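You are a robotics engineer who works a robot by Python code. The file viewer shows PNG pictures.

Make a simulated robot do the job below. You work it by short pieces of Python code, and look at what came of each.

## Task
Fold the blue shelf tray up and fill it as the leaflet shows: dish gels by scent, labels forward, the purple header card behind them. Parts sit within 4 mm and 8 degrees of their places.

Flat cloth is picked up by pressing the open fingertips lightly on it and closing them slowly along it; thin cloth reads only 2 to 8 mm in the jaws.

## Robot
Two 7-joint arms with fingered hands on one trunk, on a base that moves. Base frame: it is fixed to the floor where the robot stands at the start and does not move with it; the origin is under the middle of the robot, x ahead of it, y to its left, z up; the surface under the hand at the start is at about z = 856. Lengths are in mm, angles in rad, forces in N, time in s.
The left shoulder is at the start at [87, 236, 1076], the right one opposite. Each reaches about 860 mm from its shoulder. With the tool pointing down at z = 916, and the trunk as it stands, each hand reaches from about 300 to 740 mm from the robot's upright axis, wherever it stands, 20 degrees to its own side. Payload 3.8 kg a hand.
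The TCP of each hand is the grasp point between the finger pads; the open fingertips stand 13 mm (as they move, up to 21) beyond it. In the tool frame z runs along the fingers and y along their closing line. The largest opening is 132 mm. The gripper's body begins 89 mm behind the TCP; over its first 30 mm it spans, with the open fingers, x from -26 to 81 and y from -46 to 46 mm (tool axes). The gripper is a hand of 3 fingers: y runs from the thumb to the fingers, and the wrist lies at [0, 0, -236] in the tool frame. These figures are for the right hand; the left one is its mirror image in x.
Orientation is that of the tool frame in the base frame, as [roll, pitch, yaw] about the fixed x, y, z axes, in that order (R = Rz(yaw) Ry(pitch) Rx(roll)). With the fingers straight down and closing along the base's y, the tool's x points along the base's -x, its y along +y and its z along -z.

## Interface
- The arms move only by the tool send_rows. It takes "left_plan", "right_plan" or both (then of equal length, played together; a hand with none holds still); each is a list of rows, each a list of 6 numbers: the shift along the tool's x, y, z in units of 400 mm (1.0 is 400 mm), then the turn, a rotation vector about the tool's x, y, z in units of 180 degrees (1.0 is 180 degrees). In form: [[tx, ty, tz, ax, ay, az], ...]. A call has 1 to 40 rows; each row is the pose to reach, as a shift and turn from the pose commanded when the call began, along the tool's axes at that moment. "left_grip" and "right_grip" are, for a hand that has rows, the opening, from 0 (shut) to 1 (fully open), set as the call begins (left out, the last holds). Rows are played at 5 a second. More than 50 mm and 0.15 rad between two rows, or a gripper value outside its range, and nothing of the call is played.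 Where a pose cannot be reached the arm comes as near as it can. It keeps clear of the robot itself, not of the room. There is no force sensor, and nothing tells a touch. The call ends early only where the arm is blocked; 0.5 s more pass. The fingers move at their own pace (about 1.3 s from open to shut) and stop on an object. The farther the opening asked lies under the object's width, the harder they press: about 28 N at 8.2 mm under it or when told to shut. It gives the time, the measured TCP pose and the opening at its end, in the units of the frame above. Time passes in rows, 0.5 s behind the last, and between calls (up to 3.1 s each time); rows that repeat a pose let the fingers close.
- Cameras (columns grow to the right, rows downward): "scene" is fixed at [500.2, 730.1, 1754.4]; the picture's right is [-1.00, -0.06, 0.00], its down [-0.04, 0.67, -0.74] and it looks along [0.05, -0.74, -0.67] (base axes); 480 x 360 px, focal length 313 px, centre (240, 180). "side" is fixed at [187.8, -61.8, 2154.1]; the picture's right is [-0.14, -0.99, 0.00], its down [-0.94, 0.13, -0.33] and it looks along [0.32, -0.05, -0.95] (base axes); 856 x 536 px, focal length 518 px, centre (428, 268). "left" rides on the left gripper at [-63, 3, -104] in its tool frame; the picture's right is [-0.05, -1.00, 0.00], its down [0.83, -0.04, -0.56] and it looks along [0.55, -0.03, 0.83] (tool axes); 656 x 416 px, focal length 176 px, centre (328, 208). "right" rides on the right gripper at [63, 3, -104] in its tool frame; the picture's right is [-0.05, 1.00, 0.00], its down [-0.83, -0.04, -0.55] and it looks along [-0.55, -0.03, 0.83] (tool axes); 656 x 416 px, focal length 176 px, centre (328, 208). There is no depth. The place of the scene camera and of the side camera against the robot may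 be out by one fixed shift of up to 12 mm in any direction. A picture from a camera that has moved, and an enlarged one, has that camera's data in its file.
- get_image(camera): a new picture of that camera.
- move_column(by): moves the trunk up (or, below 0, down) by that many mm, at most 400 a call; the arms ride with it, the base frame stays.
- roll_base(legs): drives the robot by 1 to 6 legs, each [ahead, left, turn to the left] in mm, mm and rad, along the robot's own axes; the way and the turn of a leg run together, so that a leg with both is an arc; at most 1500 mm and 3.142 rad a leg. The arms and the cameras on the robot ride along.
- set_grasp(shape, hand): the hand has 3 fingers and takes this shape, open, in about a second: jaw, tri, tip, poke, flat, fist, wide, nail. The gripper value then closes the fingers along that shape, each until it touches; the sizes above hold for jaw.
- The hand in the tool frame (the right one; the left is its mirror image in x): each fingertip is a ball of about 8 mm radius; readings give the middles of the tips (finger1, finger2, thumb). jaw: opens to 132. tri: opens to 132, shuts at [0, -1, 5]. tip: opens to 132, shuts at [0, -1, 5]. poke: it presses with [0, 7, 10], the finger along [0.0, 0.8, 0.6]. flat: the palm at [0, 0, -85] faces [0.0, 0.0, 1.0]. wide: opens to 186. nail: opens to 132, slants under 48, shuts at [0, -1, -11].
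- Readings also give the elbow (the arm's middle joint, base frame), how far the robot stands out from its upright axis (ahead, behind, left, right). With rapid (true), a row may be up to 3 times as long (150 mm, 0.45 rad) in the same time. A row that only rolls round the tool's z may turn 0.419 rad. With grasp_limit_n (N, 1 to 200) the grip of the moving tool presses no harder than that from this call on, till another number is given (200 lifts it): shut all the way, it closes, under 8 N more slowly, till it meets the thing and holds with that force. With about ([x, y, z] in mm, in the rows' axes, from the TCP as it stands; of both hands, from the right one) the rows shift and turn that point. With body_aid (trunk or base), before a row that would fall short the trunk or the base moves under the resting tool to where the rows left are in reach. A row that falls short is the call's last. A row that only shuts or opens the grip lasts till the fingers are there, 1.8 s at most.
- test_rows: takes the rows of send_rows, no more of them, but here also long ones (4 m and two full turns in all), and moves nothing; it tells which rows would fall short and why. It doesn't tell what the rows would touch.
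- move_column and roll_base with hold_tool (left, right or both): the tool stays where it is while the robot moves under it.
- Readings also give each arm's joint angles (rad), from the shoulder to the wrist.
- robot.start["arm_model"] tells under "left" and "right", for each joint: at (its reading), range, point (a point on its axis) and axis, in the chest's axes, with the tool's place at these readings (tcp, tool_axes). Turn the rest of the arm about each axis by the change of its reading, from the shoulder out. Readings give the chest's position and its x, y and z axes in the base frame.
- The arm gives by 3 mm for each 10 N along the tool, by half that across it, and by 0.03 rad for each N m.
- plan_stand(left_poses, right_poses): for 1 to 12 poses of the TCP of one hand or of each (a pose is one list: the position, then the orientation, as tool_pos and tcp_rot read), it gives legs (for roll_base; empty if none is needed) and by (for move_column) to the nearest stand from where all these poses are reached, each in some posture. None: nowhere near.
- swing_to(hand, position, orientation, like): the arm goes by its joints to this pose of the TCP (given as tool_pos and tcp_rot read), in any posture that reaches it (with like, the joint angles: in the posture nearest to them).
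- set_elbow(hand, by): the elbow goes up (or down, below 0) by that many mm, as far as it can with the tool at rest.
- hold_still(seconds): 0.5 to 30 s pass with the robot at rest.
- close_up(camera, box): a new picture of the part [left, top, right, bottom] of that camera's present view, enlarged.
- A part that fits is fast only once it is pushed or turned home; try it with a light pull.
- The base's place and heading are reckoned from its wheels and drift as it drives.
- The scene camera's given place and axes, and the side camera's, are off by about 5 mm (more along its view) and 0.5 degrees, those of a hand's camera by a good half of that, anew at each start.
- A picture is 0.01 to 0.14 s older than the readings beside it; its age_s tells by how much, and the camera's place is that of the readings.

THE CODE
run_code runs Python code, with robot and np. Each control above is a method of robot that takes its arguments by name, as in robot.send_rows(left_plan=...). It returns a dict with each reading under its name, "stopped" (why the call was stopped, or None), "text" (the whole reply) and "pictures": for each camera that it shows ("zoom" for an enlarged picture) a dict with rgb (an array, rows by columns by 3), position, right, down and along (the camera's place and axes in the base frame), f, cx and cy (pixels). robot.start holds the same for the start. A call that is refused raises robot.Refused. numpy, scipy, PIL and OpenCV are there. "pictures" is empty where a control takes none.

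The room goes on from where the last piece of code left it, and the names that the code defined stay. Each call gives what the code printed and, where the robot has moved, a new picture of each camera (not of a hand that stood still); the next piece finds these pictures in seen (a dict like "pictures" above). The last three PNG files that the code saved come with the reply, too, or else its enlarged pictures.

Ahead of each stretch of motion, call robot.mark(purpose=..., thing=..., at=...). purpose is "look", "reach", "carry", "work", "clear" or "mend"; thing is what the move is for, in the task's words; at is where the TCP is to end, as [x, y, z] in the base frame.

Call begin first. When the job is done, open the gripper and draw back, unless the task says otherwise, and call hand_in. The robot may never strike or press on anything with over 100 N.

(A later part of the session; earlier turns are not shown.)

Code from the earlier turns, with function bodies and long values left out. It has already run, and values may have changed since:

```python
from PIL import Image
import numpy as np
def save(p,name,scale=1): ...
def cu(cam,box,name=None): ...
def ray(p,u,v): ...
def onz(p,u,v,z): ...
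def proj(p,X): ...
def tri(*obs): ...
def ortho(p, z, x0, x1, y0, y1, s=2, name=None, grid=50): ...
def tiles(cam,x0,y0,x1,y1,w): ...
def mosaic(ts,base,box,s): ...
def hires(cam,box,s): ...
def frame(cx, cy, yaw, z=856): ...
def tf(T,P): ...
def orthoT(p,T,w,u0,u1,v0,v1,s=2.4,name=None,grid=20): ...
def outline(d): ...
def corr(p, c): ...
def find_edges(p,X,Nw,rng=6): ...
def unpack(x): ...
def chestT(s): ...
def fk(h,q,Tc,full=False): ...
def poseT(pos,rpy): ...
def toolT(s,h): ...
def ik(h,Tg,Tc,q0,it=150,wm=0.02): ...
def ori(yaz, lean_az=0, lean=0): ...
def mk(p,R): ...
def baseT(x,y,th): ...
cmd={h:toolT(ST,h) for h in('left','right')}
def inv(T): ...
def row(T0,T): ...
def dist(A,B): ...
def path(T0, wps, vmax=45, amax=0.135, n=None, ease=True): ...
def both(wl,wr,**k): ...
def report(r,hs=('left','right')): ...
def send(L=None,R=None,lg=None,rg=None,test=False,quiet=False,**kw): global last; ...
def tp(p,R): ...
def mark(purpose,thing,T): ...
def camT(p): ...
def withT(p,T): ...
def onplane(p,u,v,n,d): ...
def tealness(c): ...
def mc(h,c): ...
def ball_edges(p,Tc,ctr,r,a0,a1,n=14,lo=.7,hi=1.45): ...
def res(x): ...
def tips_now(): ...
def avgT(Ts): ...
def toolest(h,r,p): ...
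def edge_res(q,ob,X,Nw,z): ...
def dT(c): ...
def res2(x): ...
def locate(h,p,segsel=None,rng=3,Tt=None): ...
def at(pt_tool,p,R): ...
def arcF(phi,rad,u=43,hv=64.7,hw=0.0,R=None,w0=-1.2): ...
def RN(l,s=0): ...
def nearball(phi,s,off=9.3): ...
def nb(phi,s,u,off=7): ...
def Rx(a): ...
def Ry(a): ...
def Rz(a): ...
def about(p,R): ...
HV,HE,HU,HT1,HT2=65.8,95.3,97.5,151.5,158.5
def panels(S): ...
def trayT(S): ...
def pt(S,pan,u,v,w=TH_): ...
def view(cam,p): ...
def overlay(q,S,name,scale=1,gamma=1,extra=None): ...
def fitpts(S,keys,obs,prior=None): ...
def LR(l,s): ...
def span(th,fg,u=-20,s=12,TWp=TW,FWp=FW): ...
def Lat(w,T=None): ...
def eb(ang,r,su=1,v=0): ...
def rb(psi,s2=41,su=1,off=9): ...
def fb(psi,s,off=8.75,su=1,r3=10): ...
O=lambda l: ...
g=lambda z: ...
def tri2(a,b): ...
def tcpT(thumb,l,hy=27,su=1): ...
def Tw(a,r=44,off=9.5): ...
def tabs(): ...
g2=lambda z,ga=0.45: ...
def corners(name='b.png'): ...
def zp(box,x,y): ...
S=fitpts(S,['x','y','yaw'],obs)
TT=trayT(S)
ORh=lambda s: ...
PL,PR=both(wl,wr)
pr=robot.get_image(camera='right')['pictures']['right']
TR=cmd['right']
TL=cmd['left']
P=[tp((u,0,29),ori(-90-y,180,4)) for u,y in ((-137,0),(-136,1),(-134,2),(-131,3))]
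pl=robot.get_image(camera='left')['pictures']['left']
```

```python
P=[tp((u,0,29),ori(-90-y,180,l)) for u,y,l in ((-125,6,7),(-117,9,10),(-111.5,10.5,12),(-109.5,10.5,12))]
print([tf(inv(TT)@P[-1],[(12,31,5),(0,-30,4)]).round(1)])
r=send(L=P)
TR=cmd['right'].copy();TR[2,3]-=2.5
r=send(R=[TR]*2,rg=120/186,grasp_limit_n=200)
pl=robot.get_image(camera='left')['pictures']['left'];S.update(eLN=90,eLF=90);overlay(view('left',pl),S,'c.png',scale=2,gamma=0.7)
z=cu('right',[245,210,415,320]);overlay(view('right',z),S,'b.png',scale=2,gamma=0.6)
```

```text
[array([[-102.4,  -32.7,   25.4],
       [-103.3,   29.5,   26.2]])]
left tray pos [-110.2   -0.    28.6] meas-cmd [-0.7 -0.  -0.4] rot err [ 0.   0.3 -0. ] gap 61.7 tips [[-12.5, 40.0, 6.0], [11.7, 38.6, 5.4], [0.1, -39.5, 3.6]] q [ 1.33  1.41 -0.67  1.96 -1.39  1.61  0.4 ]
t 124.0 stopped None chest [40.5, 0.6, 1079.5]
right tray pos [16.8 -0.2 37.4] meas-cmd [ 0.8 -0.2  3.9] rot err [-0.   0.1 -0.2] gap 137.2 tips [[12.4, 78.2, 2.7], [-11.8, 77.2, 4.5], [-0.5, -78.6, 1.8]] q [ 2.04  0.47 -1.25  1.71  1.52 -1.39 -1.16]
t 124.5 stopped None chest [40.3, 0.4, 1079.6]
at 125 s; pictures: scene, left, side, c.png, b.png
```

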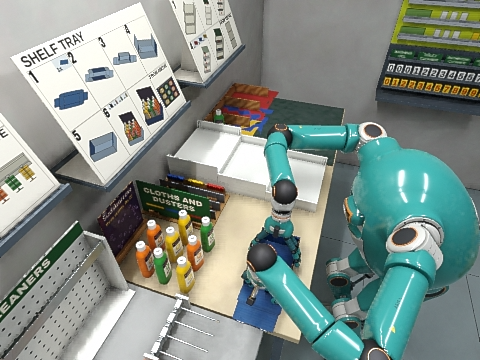

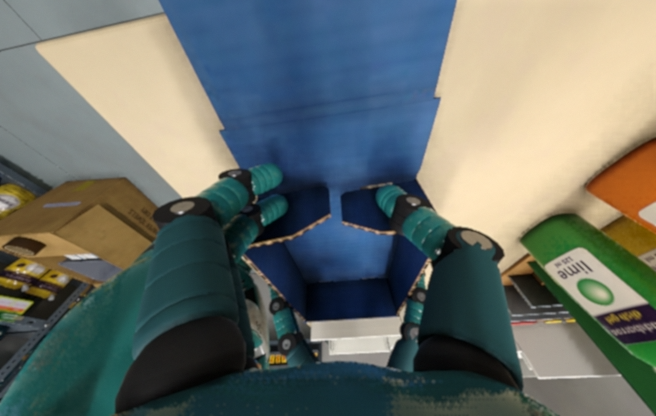

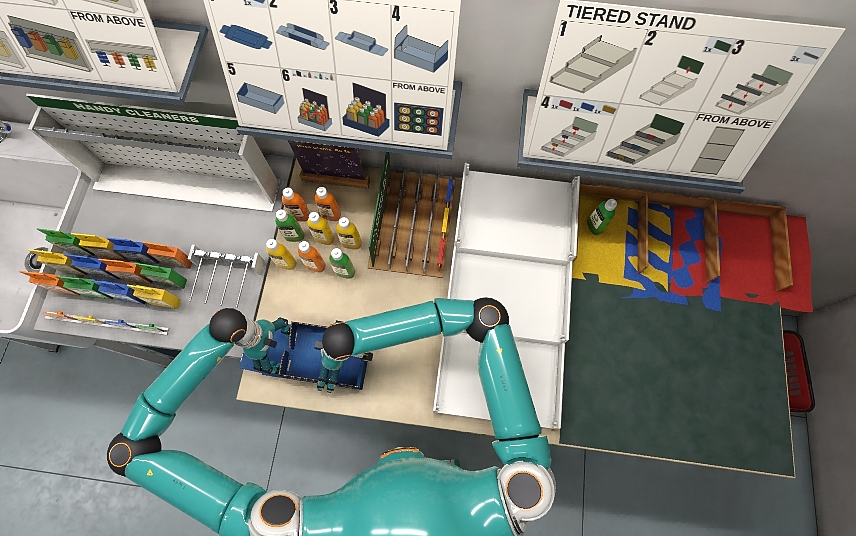

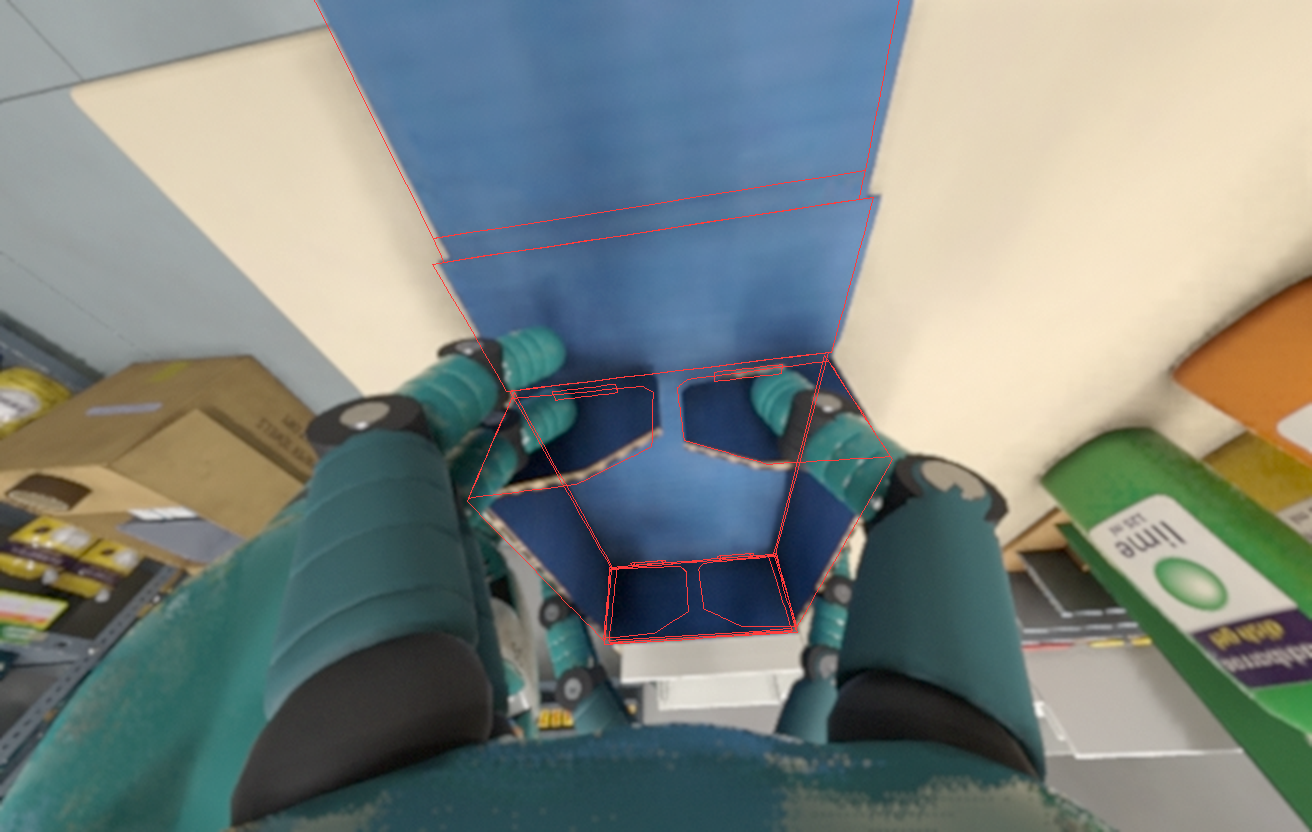

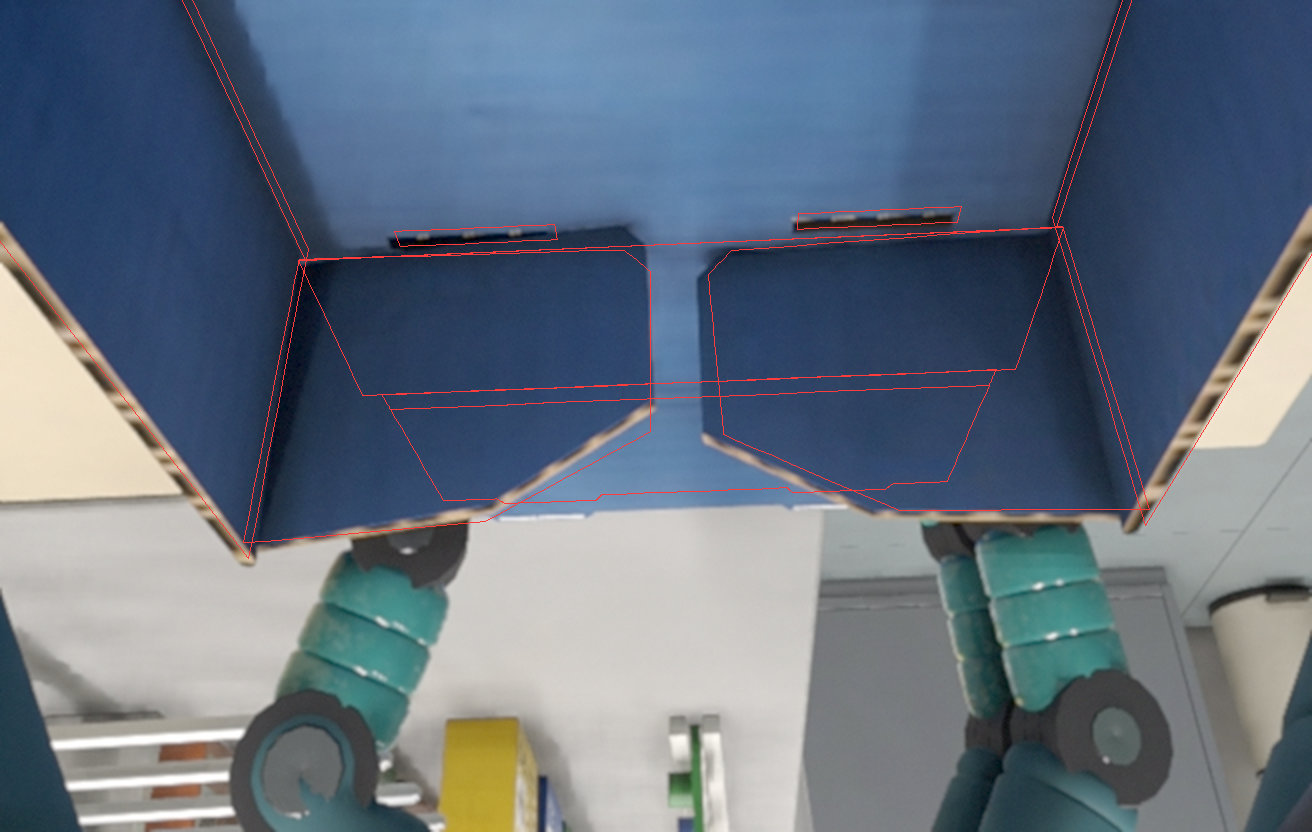

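```python
OL=lambda l:ori(0,180,l)
GRp=inv(TT)@cmd['right']          # pressed-down hold pose in tray frame
def Rtilt(a,dz=0):
    G=GRp.copy();G[2,3]+=dz
    return TT@about([98.8,0,0],Ry(a))@G
print(tf(about([98.8,0,0],Ry(6)),[(-209,0,0)]))
wl=[tp((-135,0,38),ori(-92,180,16)),tp((-172,0,54),ori(-50,180,27)),tp((-203,0,48),ori(-10,180,35)),tp((-208,0,36),OL(36))]
PL=path(cmd['left'],wl);n=len(PL);print(n)
PR=[cmd['right']]*(n-4)+[Rtilt(a,dz) for a,dz in((0.5,3),(2.5,3.5),(4.8,3.5),(6,3.5))]
for T in PL:
    Tq=inv(TT)@T;print(Tq[:3,3].round(0),tf(Tq,[(0,-29,4),(12,29,5),(-12,29,5)]).round(0).tolist())
r=send(PL,PR,test=True)
```

```text
[[-207.31    0.     32.17]]
15
[-122.    0.   33.] [[-118.0, 29.0, 30.0], [-113.0, -30.0, 31.0], [-136.0, -27.0, 25.0]]
[-138.    0.   39.] [[-137.0, 29.0, 35.0], [-125.0, -29.0, 38.0], [-148.0, -29.0, 31.0]]
[-147.    0.   43.] [[-149.0, 29.0, 38.0], [-130.0, -27.0, 44.0], [-153.0, -30.0, 36.0]]
[-153.    0.   47.] [[-159.0, 28.0, 40.0], [-134.0, -25.0, 49.0], [-156.0, -31.0, 41.0]]
[-159.    0.   50.] [[-167.0, 27.0, 42.0], [-137.0, -23.0, 54.0], [-158.0, -31.0, 46.0]]
[-164.   -0.   52.] [[-175.0, 25.0, 43.0], [-139.0, -20.0, 58.0], [-159.0, -31.0, 50.0]]
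[-169.    0.   54.] [[-182.0, 23.0, 43.0], [-143.0, -17.0, 61.0], [-160.0, -31.0, 53.0]]
[-175.    0.   54.] [[-190.0, 21.0, 41.0], [-147.0, -13.0, 63.0], [-162.0, -29.0, 55.0]]
[-181.   -0.   54.] [[-198.0, 18.0, 39.0], [-152.0, -9.0, 64.0], [-165.0, -28.0, 57.0]]
[-187.   -0.   53.] [[-206.0, 16.0, 37.0], [-158.0, -5.0, 64.0], [-169.0, -26.0, 58.0]]
[-192.   -0.   52.] [[-213.0, 12.0, 34.0], [-163.0, -2.0, 64.0], [-172.0, -23.0, 59.0]]
[-198.   -0.   50.] [[-219.0, 9.0, 32.0], [-169.0, 2.0, 63.0], [-175.0, -20.0, 59.0]]
[-203.   -0.   48.] [[-224.0, 5.0, 29.0], [-175.0, 6.0, 62.0], [-178.0, -17.0, 59.0]]
[-206.    0.   41.] [[-228.0, 2.0, 21.0], [-179.0, 10.0, 54.0], [-181.0, -14.0, 53.0]]
[-208.    0.   36.] [[-229.0, -0.0, 16.0], [-182.0, 12.0, 49.0], [-182.0, -12.0, 49.0]]
every row is in reach
left fingertips at the last pose, as now bent (base frame): [[464.0, 324.0, 906.0], [487.0, 319.0, 905.0], [494.0, 384.0, 859.0]]
right fingertips at the last pose, as now bent (base frame): [[342.0, 148.0, 890.0], [349.0, 171.0, 897.0], [495.0, 115.0, 895.0]]
at 125 s; pictures: scene, side
```

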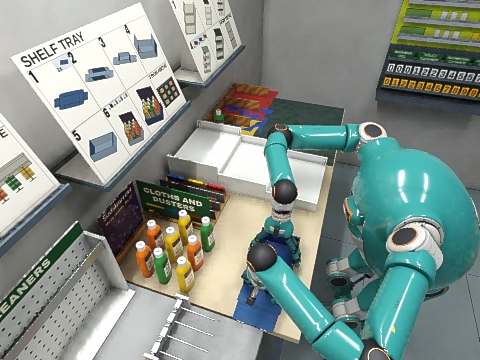

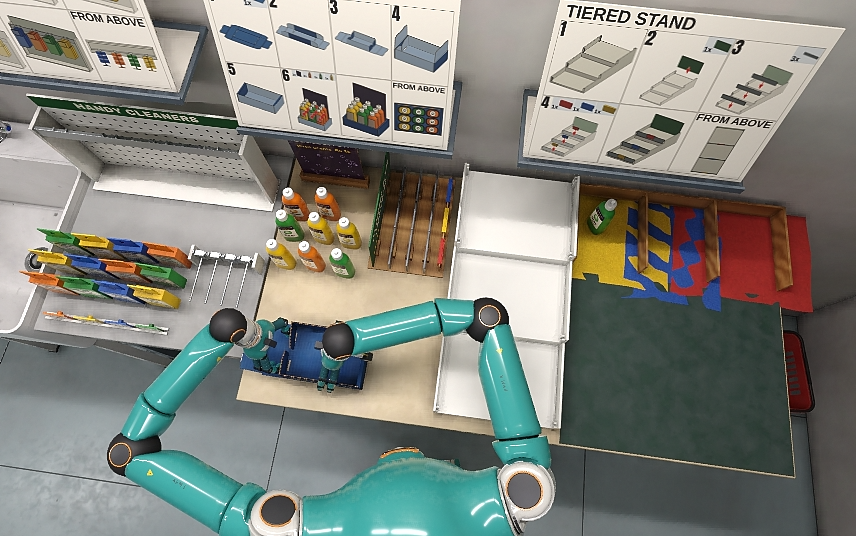

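```python
mark('reach','left end flap of the shelf tray',PL[-1])
r=send(PL,PR,lg=42/186)
S1=dict(S)
pl=robot.get_image(camera='left')['pictures']['left'];ql=view('left',pl);save(pl,'c.png',2)
z=cu('right',[245,210,415,320]);qz=view('right',z);Image.fromarray(g(z)).resize((1312,832),Image.LANCZOS).save('b.png')
```

```text
left tray pos [-207.6    0.8   35.8] meas-cmd [ 0.4  0.8 -0.2] rot err [ 0.1 -0.1  0.1] gap 42.2 tips [[-12.1, 29.3, 5.8], [12.4, 28.2, 4.5], [0.3, -29.6, 4.4]] q [ 1.24  1.51 -0.73  1.42 -0.94  1.61  1.52]
right tray pos [21.  -0.3 45.3] meas-cmd [ 0.7 -0.3 -0.2] rot err [ 0.  -0.1  0.2] gap 133.9 tips [[12.8, 76.9, 3.0], [-12.1, 76.4, 4.1], [-0.3, -77.4, 2.6]] q [ 2.02  0.55 -1.25  1.82  1.47 -1.3  -1.12]
t 128.1 stopped None chest [40.6, 0.7, 1080.0]
at 128 s; pictures: scene, right, left, side, c.png, b.png
```

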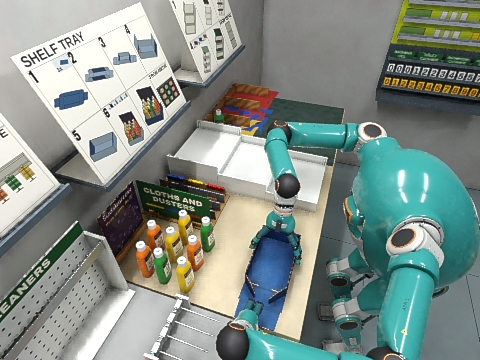

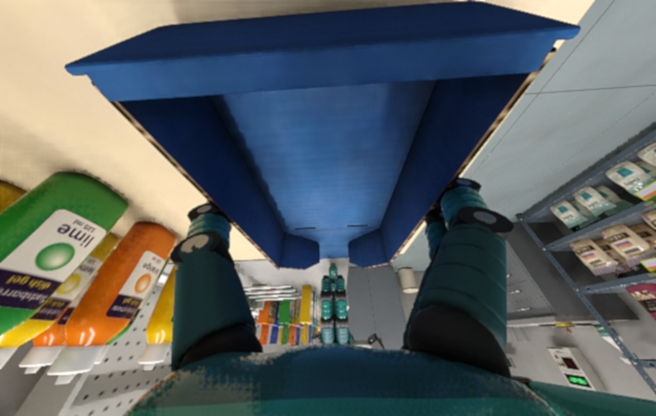

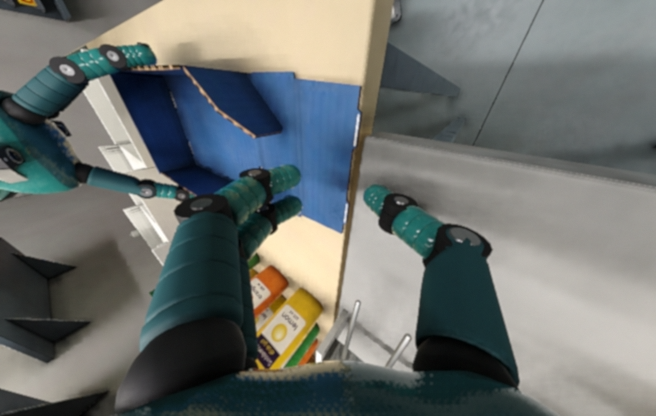

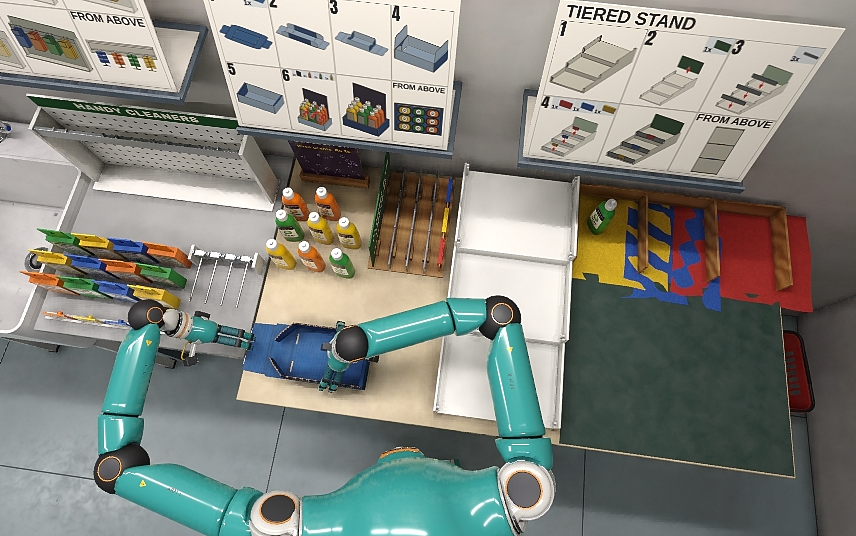

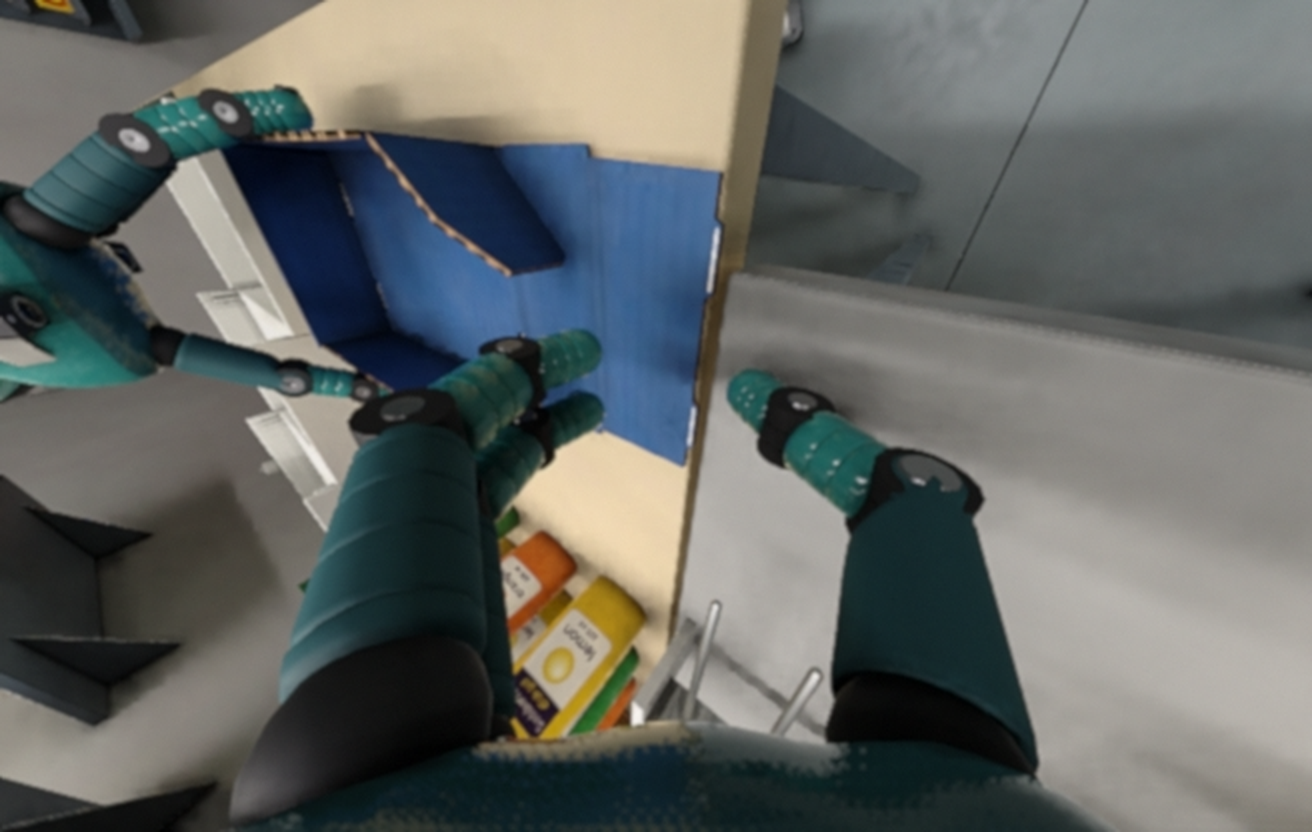

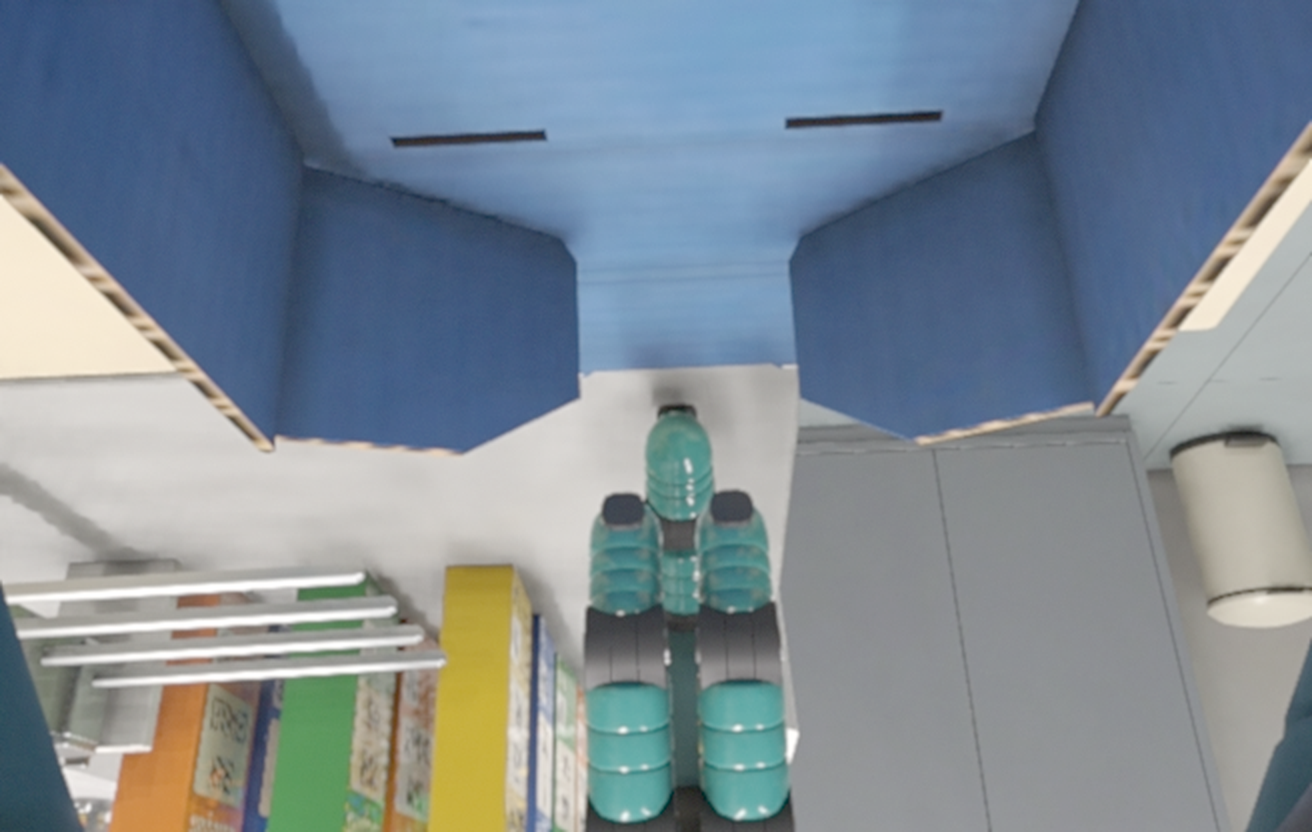

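```python
pr=robot.get_image(camera='right')['pictures']['right'];qr=view('right',pr)
zl=cu('left',[160,50,400,245]);qzl=view('left',zl);Image.fromarray(g2(zl,.7)).resize((1312,832),Image.LANCZOS).save('a.png')
h=lambda x,y:(x/2,y/2)
obs=[(qz,'base',(-89.4,48.3),h(391,137)),(qz,'base',(-89.4,20.8),h(546,130)),(qz,'base',(-89.4,-20.8),h(786,117)),(qz,'base',(-89.4,-48.3),h(942,111)),
(qz,'F',(-95.5,118.4),h(272,448)),(qz,'N',(-95.5,-118.4),h(1098,414)),
(ql,'L3',(-209.2,-59.8),h(721,173)),(ql,'L3',(-209.2,59.8),h(685,465)),(ql,'L1',(-HT1,-67),h(587,144)),
(ql,'eLN',(-156.4,-100.6),h(511,274)),(ql,'eLN',(-156.4,-72.6),h(563,263)),(qz,'eLN',(-156.4,-100.6),h(800,398)),(qz,'eLF',(-156.4,100.6),h(580,398)),(qz,'eLF',(-156.4,72.6),h(577,262)),
(qr,'R1',(HT1,67,0),(66,68)),(qr,'R1',(HT1,-67,0),(579,27))]
S1=dict(S);S1.update(eLN=45,eLF=48,L1=0)
S1=fitpts(S1,['x','y','z','yaw','ry','rx','N','F','eLN','eLF','L1'],obs,prior={'L1':5})
overlay(ql,S1,'c.png',scale=2,gamma=0.7);overlay(qr,S1,'b.png',scale=2,gamma=0.7)
T1=inv(TT)@trayT(S1);pn=panels(S1)
print('tip',tf(T1@pn['L3'][0],[(-209.2,0,0)]),'right edge',tf(T1,[(98,0,0)]),'left crease',tf(T1,[(-97.5,0,0)]))
```

```text
{'x': 423.8, 'y': 148.29, 'yaw': -16.3, 'N': 91.76, 'F': 91.56, 'R1': 90, 'eRF': 90, 'eRN': 90, 'R2': 90, 'R3': 90, 'z': 855.42, 'ry': -0.96, 'eLN': 41.87, 'eLF': 48.04, 'L1': -0.7, 'rx': 0.56} res [0.6 0.4 0.3 0.9 0.6 0.7 0.7 0.2 0.7 0.8 0.4 0.9 0.4 0.3 0.3 0.5]
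tip [[-200.75   -0.91   -0.15]] right edge [[106.36   0.68   6.36]] left crease [[-89.11  -0.34   3.09]]
at 128 s; pictures: a.png, c.png, b.png
```

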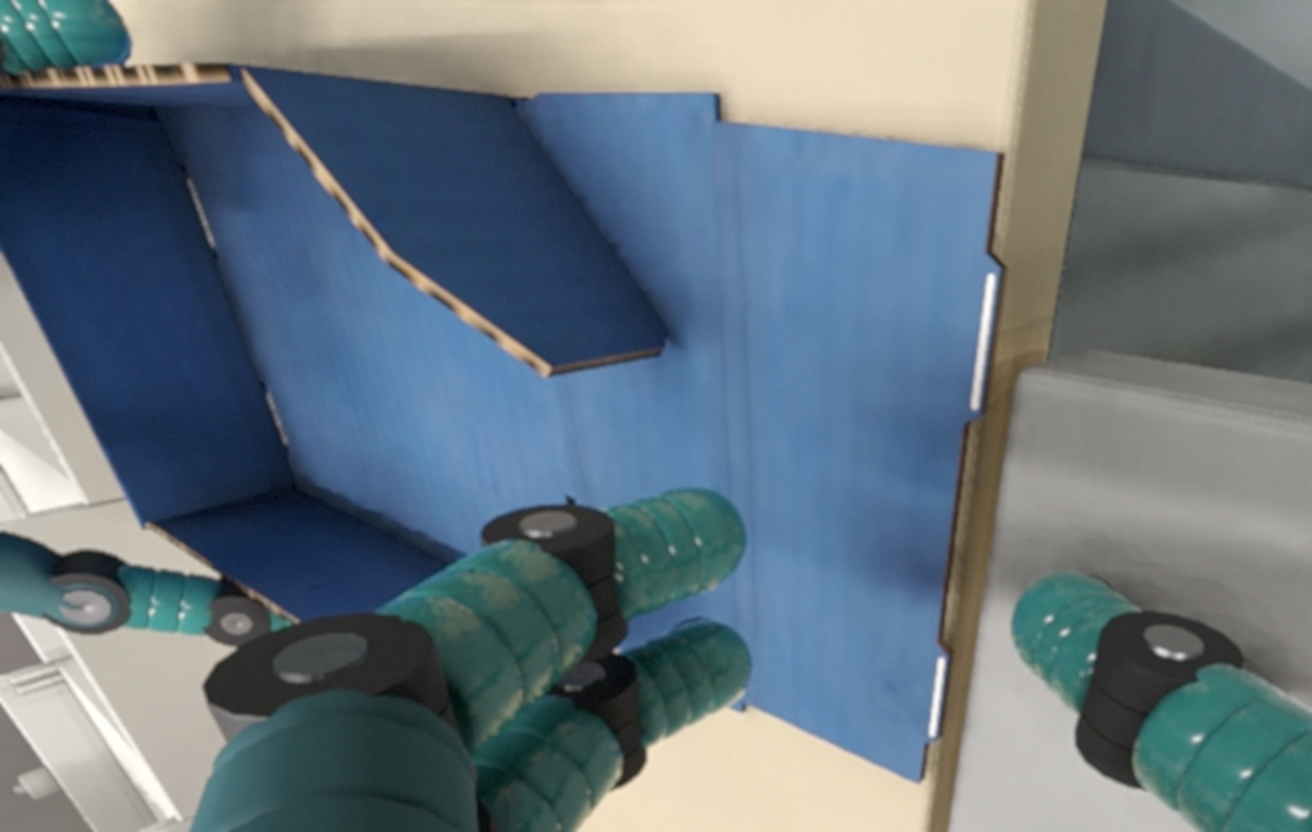

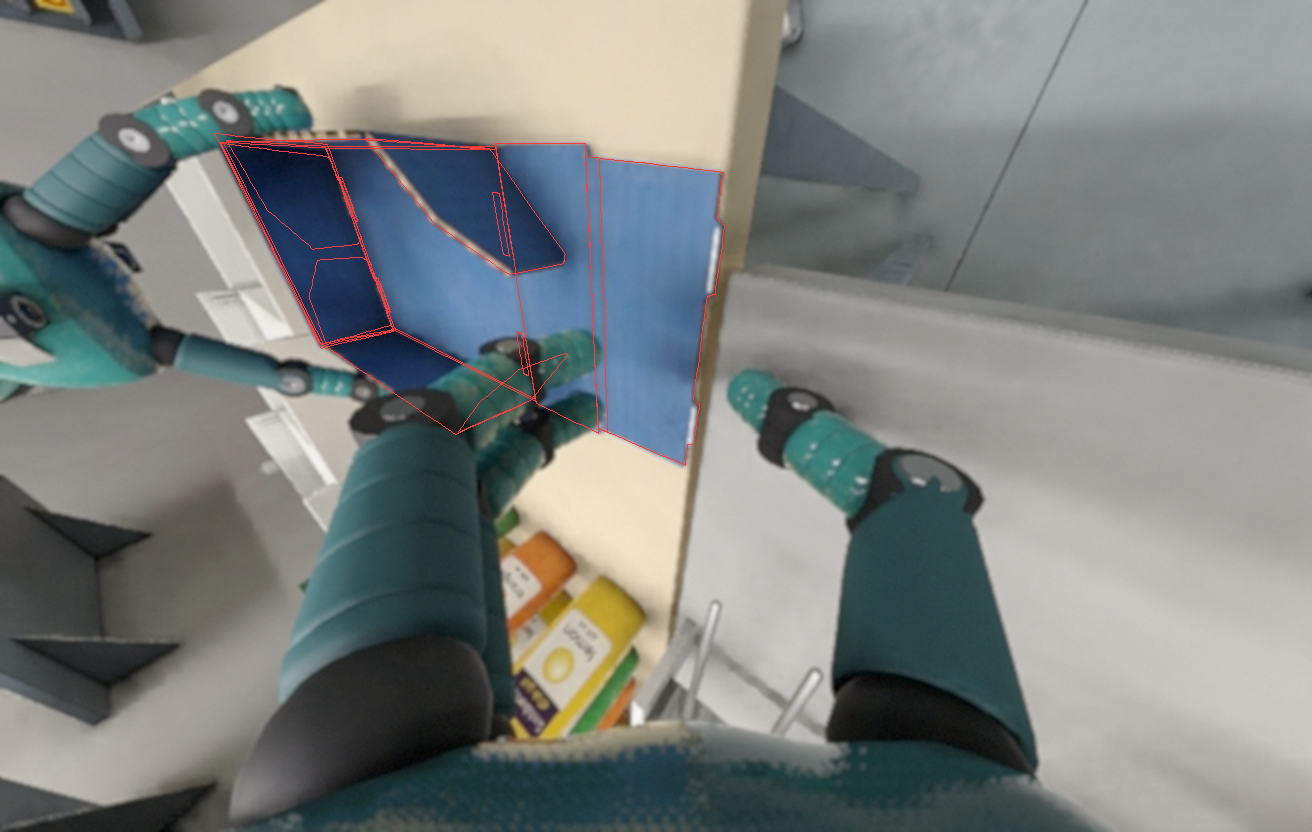

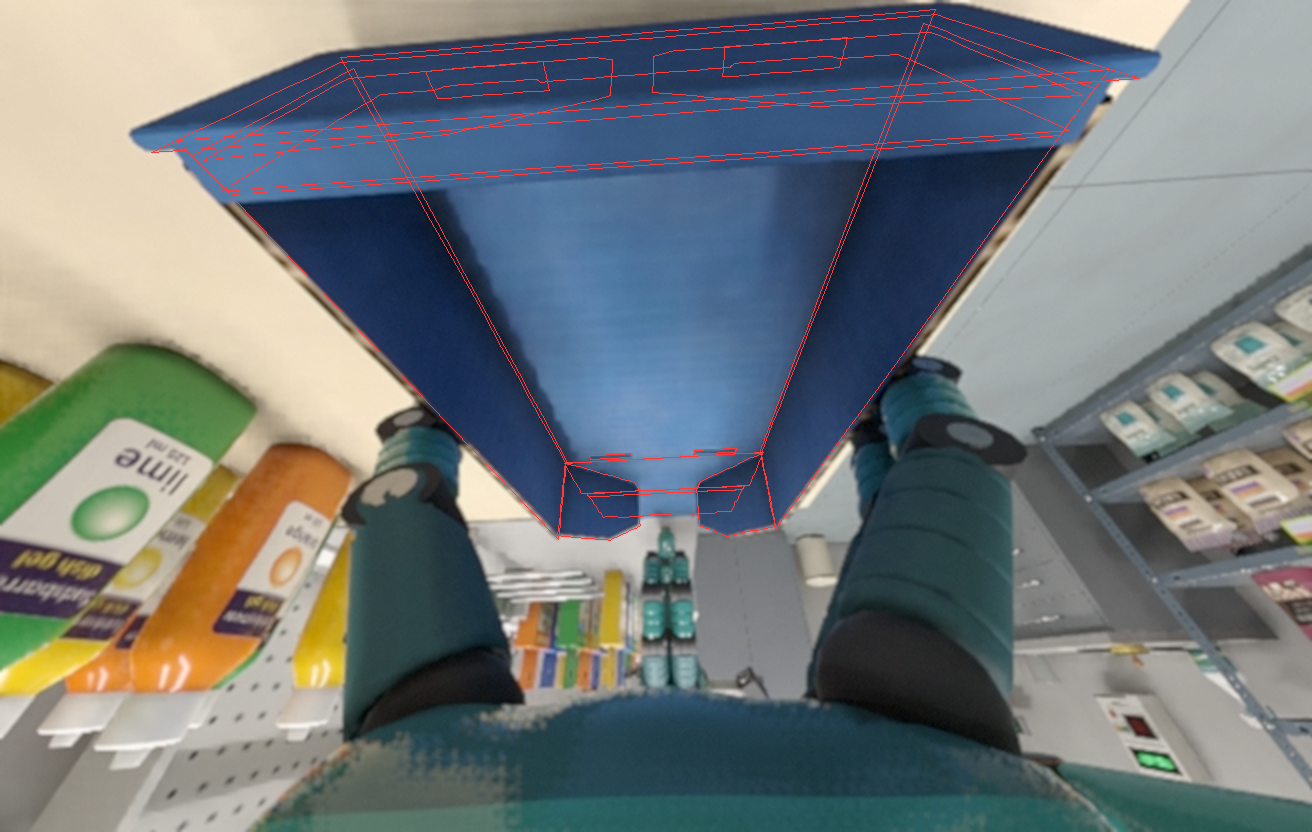

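```python
Tcur=trayT(S1)
S.update(x=S1['x'],y=S1['y'],yaw=S1['yaw'],eLN=42,eLF=48,N=91.7,F=91.6);TT=trayT(S)
GR=inv(Tcur)@cmd['right']
def tilt(a,dz=0): return TT@mk([0,0,dz],np.eye(3))@about([98.8,0,0],Ry(a))
P=path(cmd['right'],[tilt(2.5,3.5)@GR,tilt(5.9,0.3)@GR],amax=0.05,ease=False);print(len(P),[(inv(TT)@p)[:3,3].round(1) for p in [cmd['right']]+P])
mark('work','shelf tray, tipped to reach under the left flap',P[-1])
r=send(R=P)
def St(a,**k):
    T=tilt(a);d=dict(S);d.update(x=T[0,3],y=T[1,3],z=T[2,3],ry=a);d.update(k);return d
pl=robot.get_image(camera='left')['pictures']['left'];ql=view('left',pl);overlay(ql,St(5.9),'c.png',scale=2,gamma=0.7)
pr=robot.get_image(camera='right')['pictures']['right'];qr=view('right',pr);overlay(qr,St(5.9),'b.png',scale=2,gamma=0.7)
```

```text
3 [array([11.9, -0.2, 45.5]), array([13.6,  0.1, 47. ]), array([15.3,  0.2, 48.4]), array([17.3,  0.2, 49.5])]
right tray pos [18.3 -0.5 49.8] meas-cmd [ 1.  -0.7  0.3] rot err [-0.1 -0.1  0.1] gap 131.6 tips [[11.6, 76.4, 3.7], [-12.1, 72.6, 5.1], [-0.4, -75.7, 2.5]] q [ 1.96  0.62 -1.22  1.93  1.4  -1.21 -1.09]
t 129.2 stopped None chest [40.5, 0.6, 1080.0]
at 129 s; pictures: scene, right, side, c.png, b.png
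```

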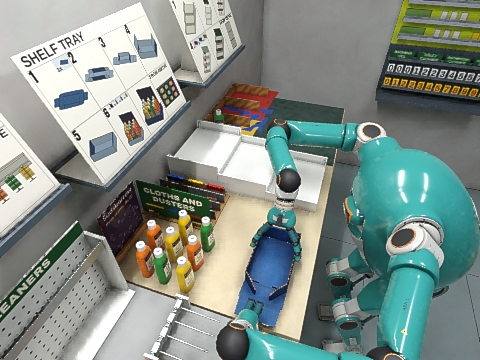

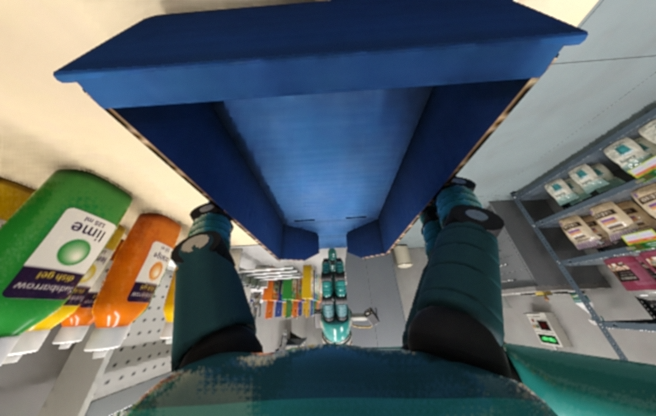

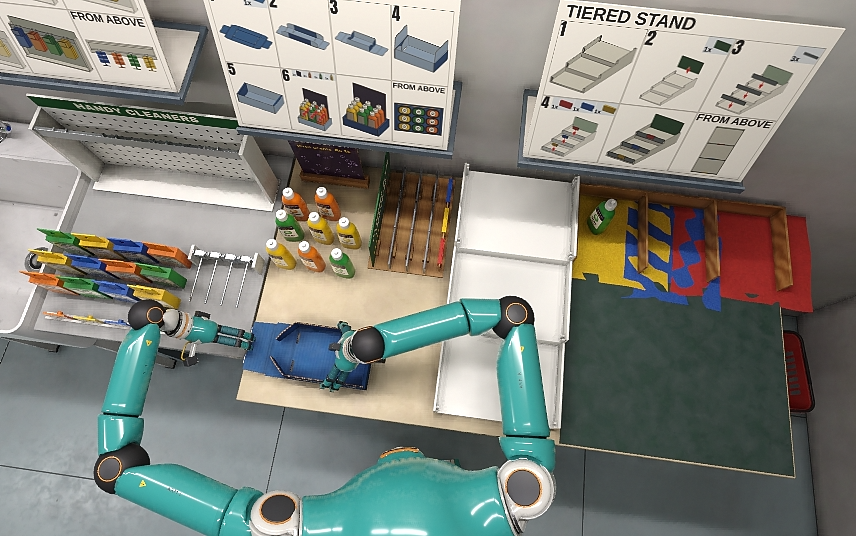

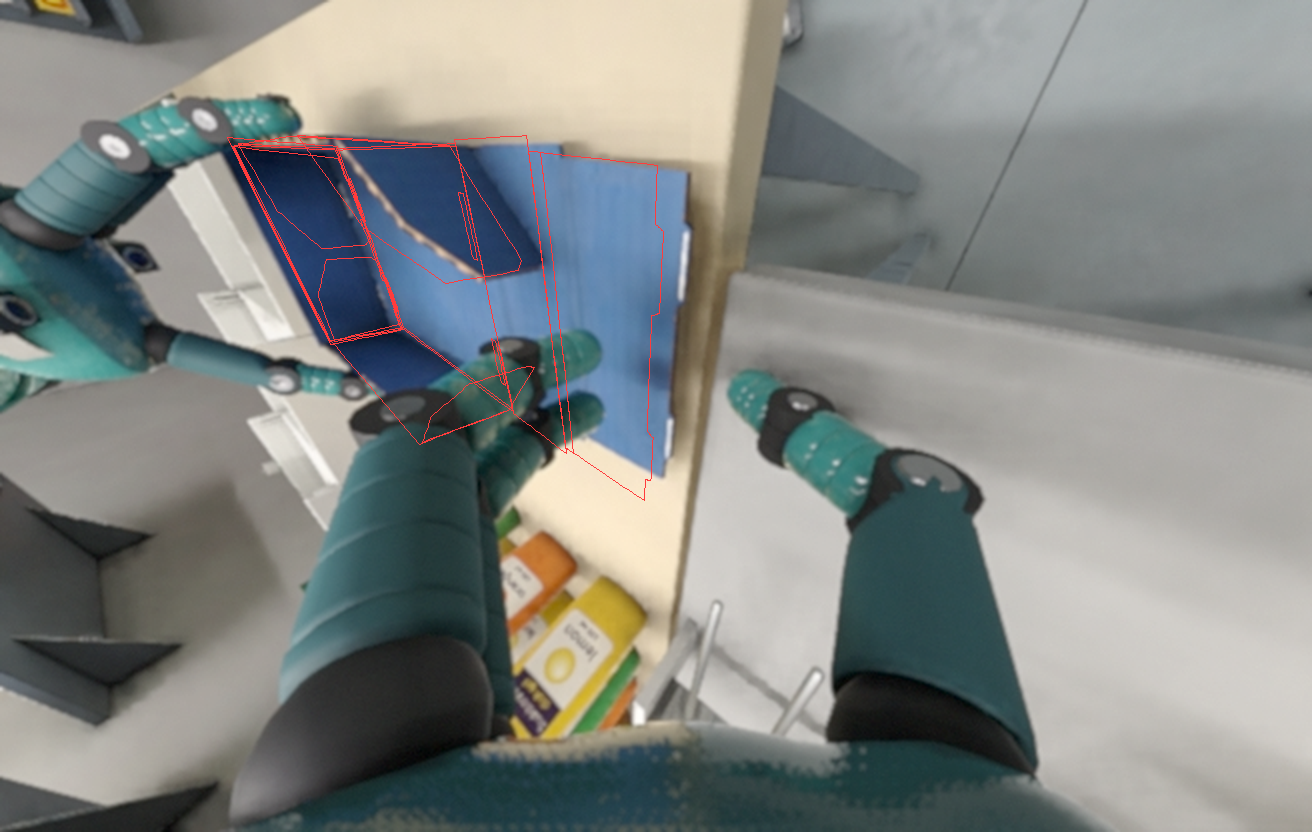

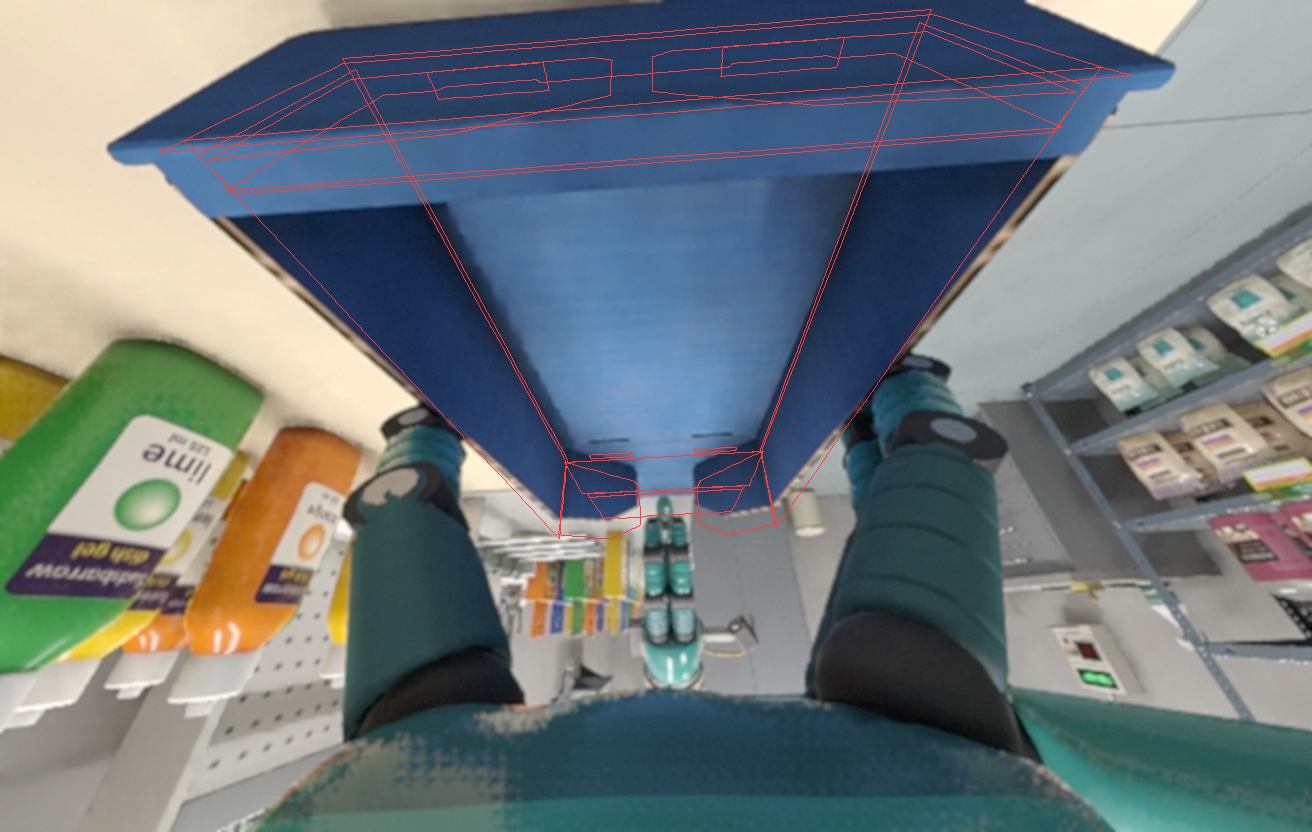

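```python
obs=[(qr,'base',(-89.4,48.3),h(589,441)),(qr,'base',(-89.4,-48.3),h(734,432)),
(ql,'L3',(-209.2,-59.8),h(688,173)),(ql,'L3',(-209.2,59.8),h(663,477)),(ql,'L1',(-HT1,-67),h(561,145)),
(ql,'eLN',(-156.4,-100.6),h(485,278)),(ql,'eLN',(-156.4,-72.6),h(541,267)),(ql,'N',(-95.5,-118.4),h(338,141)),
(qr,'R1',(HT1,67,0),h(108,148)),(qr,'R1',(HT1,-67,0),h(1174,65))]
S1=St(2);S1.update(L1=-0.7)
S1=fitpts(S1,['x','y','z','yaw','ry','rx','L1'],obs,prior={'L1':1})
T1=inv(TT)@trayT(S1);pn=panels(S1)
print('tip',tf(T1@pn['L3'][0],[(-209.2,0,0)]),'right edge',tf(T1,[(98,0,0)]),'left crease',tf(T1,[(-97.5,0,0)]))
print((inv(TT)@cmd['left'])[:3,3],tf(inv(TT)@cmd['left'],[(0,-29.6,4.4),(0,29,5)]))
```

```text
{'x': 422.93, 'y': 144.0, 'yaw': -16.53, 'N': 91.7, 'F': 91.6, 'R1': 90, 'eRF': 90, 'eRN': 90, 'R2': 90, 'R3': 90, 'z': 857.63, 'ry': 1.59, 'eLN': 42, 'eLF': 48, 'L1': -0.2, 'rx': 1.03} res [0.6 1.2 1.  0.1 0.6 1.2 0.5 1.1 0.6 0.1]
tip [[-204.76    1.11   12.34]] right edge [[102.32   0.02   4.21]] left crease [[-93.1    0.71   9.63]]
[-216.37    1.     36.  ] [[-237.73    1.12   15.04]
 [-189.97    0.86   49.  ]]
at 129 s; pictures: none, as the robot has not moved
```

```python
S.update(x=422.93,y=144.0,yaw=-16.5);TT=trayT(S)
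TR=cmd['right'].copy();PR=[]
for dz in (9,18,19):
    T=TR.copy();T[2,3]+=dz;PR.append(T)
THL=np.array([0,-29.5,4.4])
PL=path(cmd['left'],[at(THL,(-224,0,14),OL(36))],n=3)
r=send(PL,PR)
S1['z']+=19
pl=robot.get_image(camera='left')['pictures']['left'];ql=view('left',pl);overlay(ql,S1,'c.png',scale=2,gamma=0.7)
pr=robot.get_image(camera='right')['pictures']['right'];qr=view('right',pr);overlay(qr,S1,'b.png',scale=2,gamma=0.7)
```

```text
left tray pos [-201.7    0.4   33.9] meas-cmd [ 1.   0.4 -1. ] rot err [ 0.1 -0.1 -0.1] gap 42.2 tips [[-12.1, 29.3, 5.8], [12.4, 28.2, 4.5], [0.3, -29.6, 4.4]] q [ 1.23  1.52 -0.73  1.49 -0.93  1.56  1.57]
right tray pos [13.6  1.1 68.4] meas-cmd [ 0.7  1.2 -0.1] rot err [-0.1 -0.1  0.2] gap 131.1 tips [[12.6, 73.9, 5.2], [-11.8, 71.4, 5.5], [-0.2, -75.3, 4.1]] q [ 1.98  0.63 -1.19  1.92  1.44 -1.24 -1.1 ]
t 130.3 stopped None chest [40.6, 0.6, 1080.0]
at 130 s; pictures: scene, right, left, side, c.png, b.png
```

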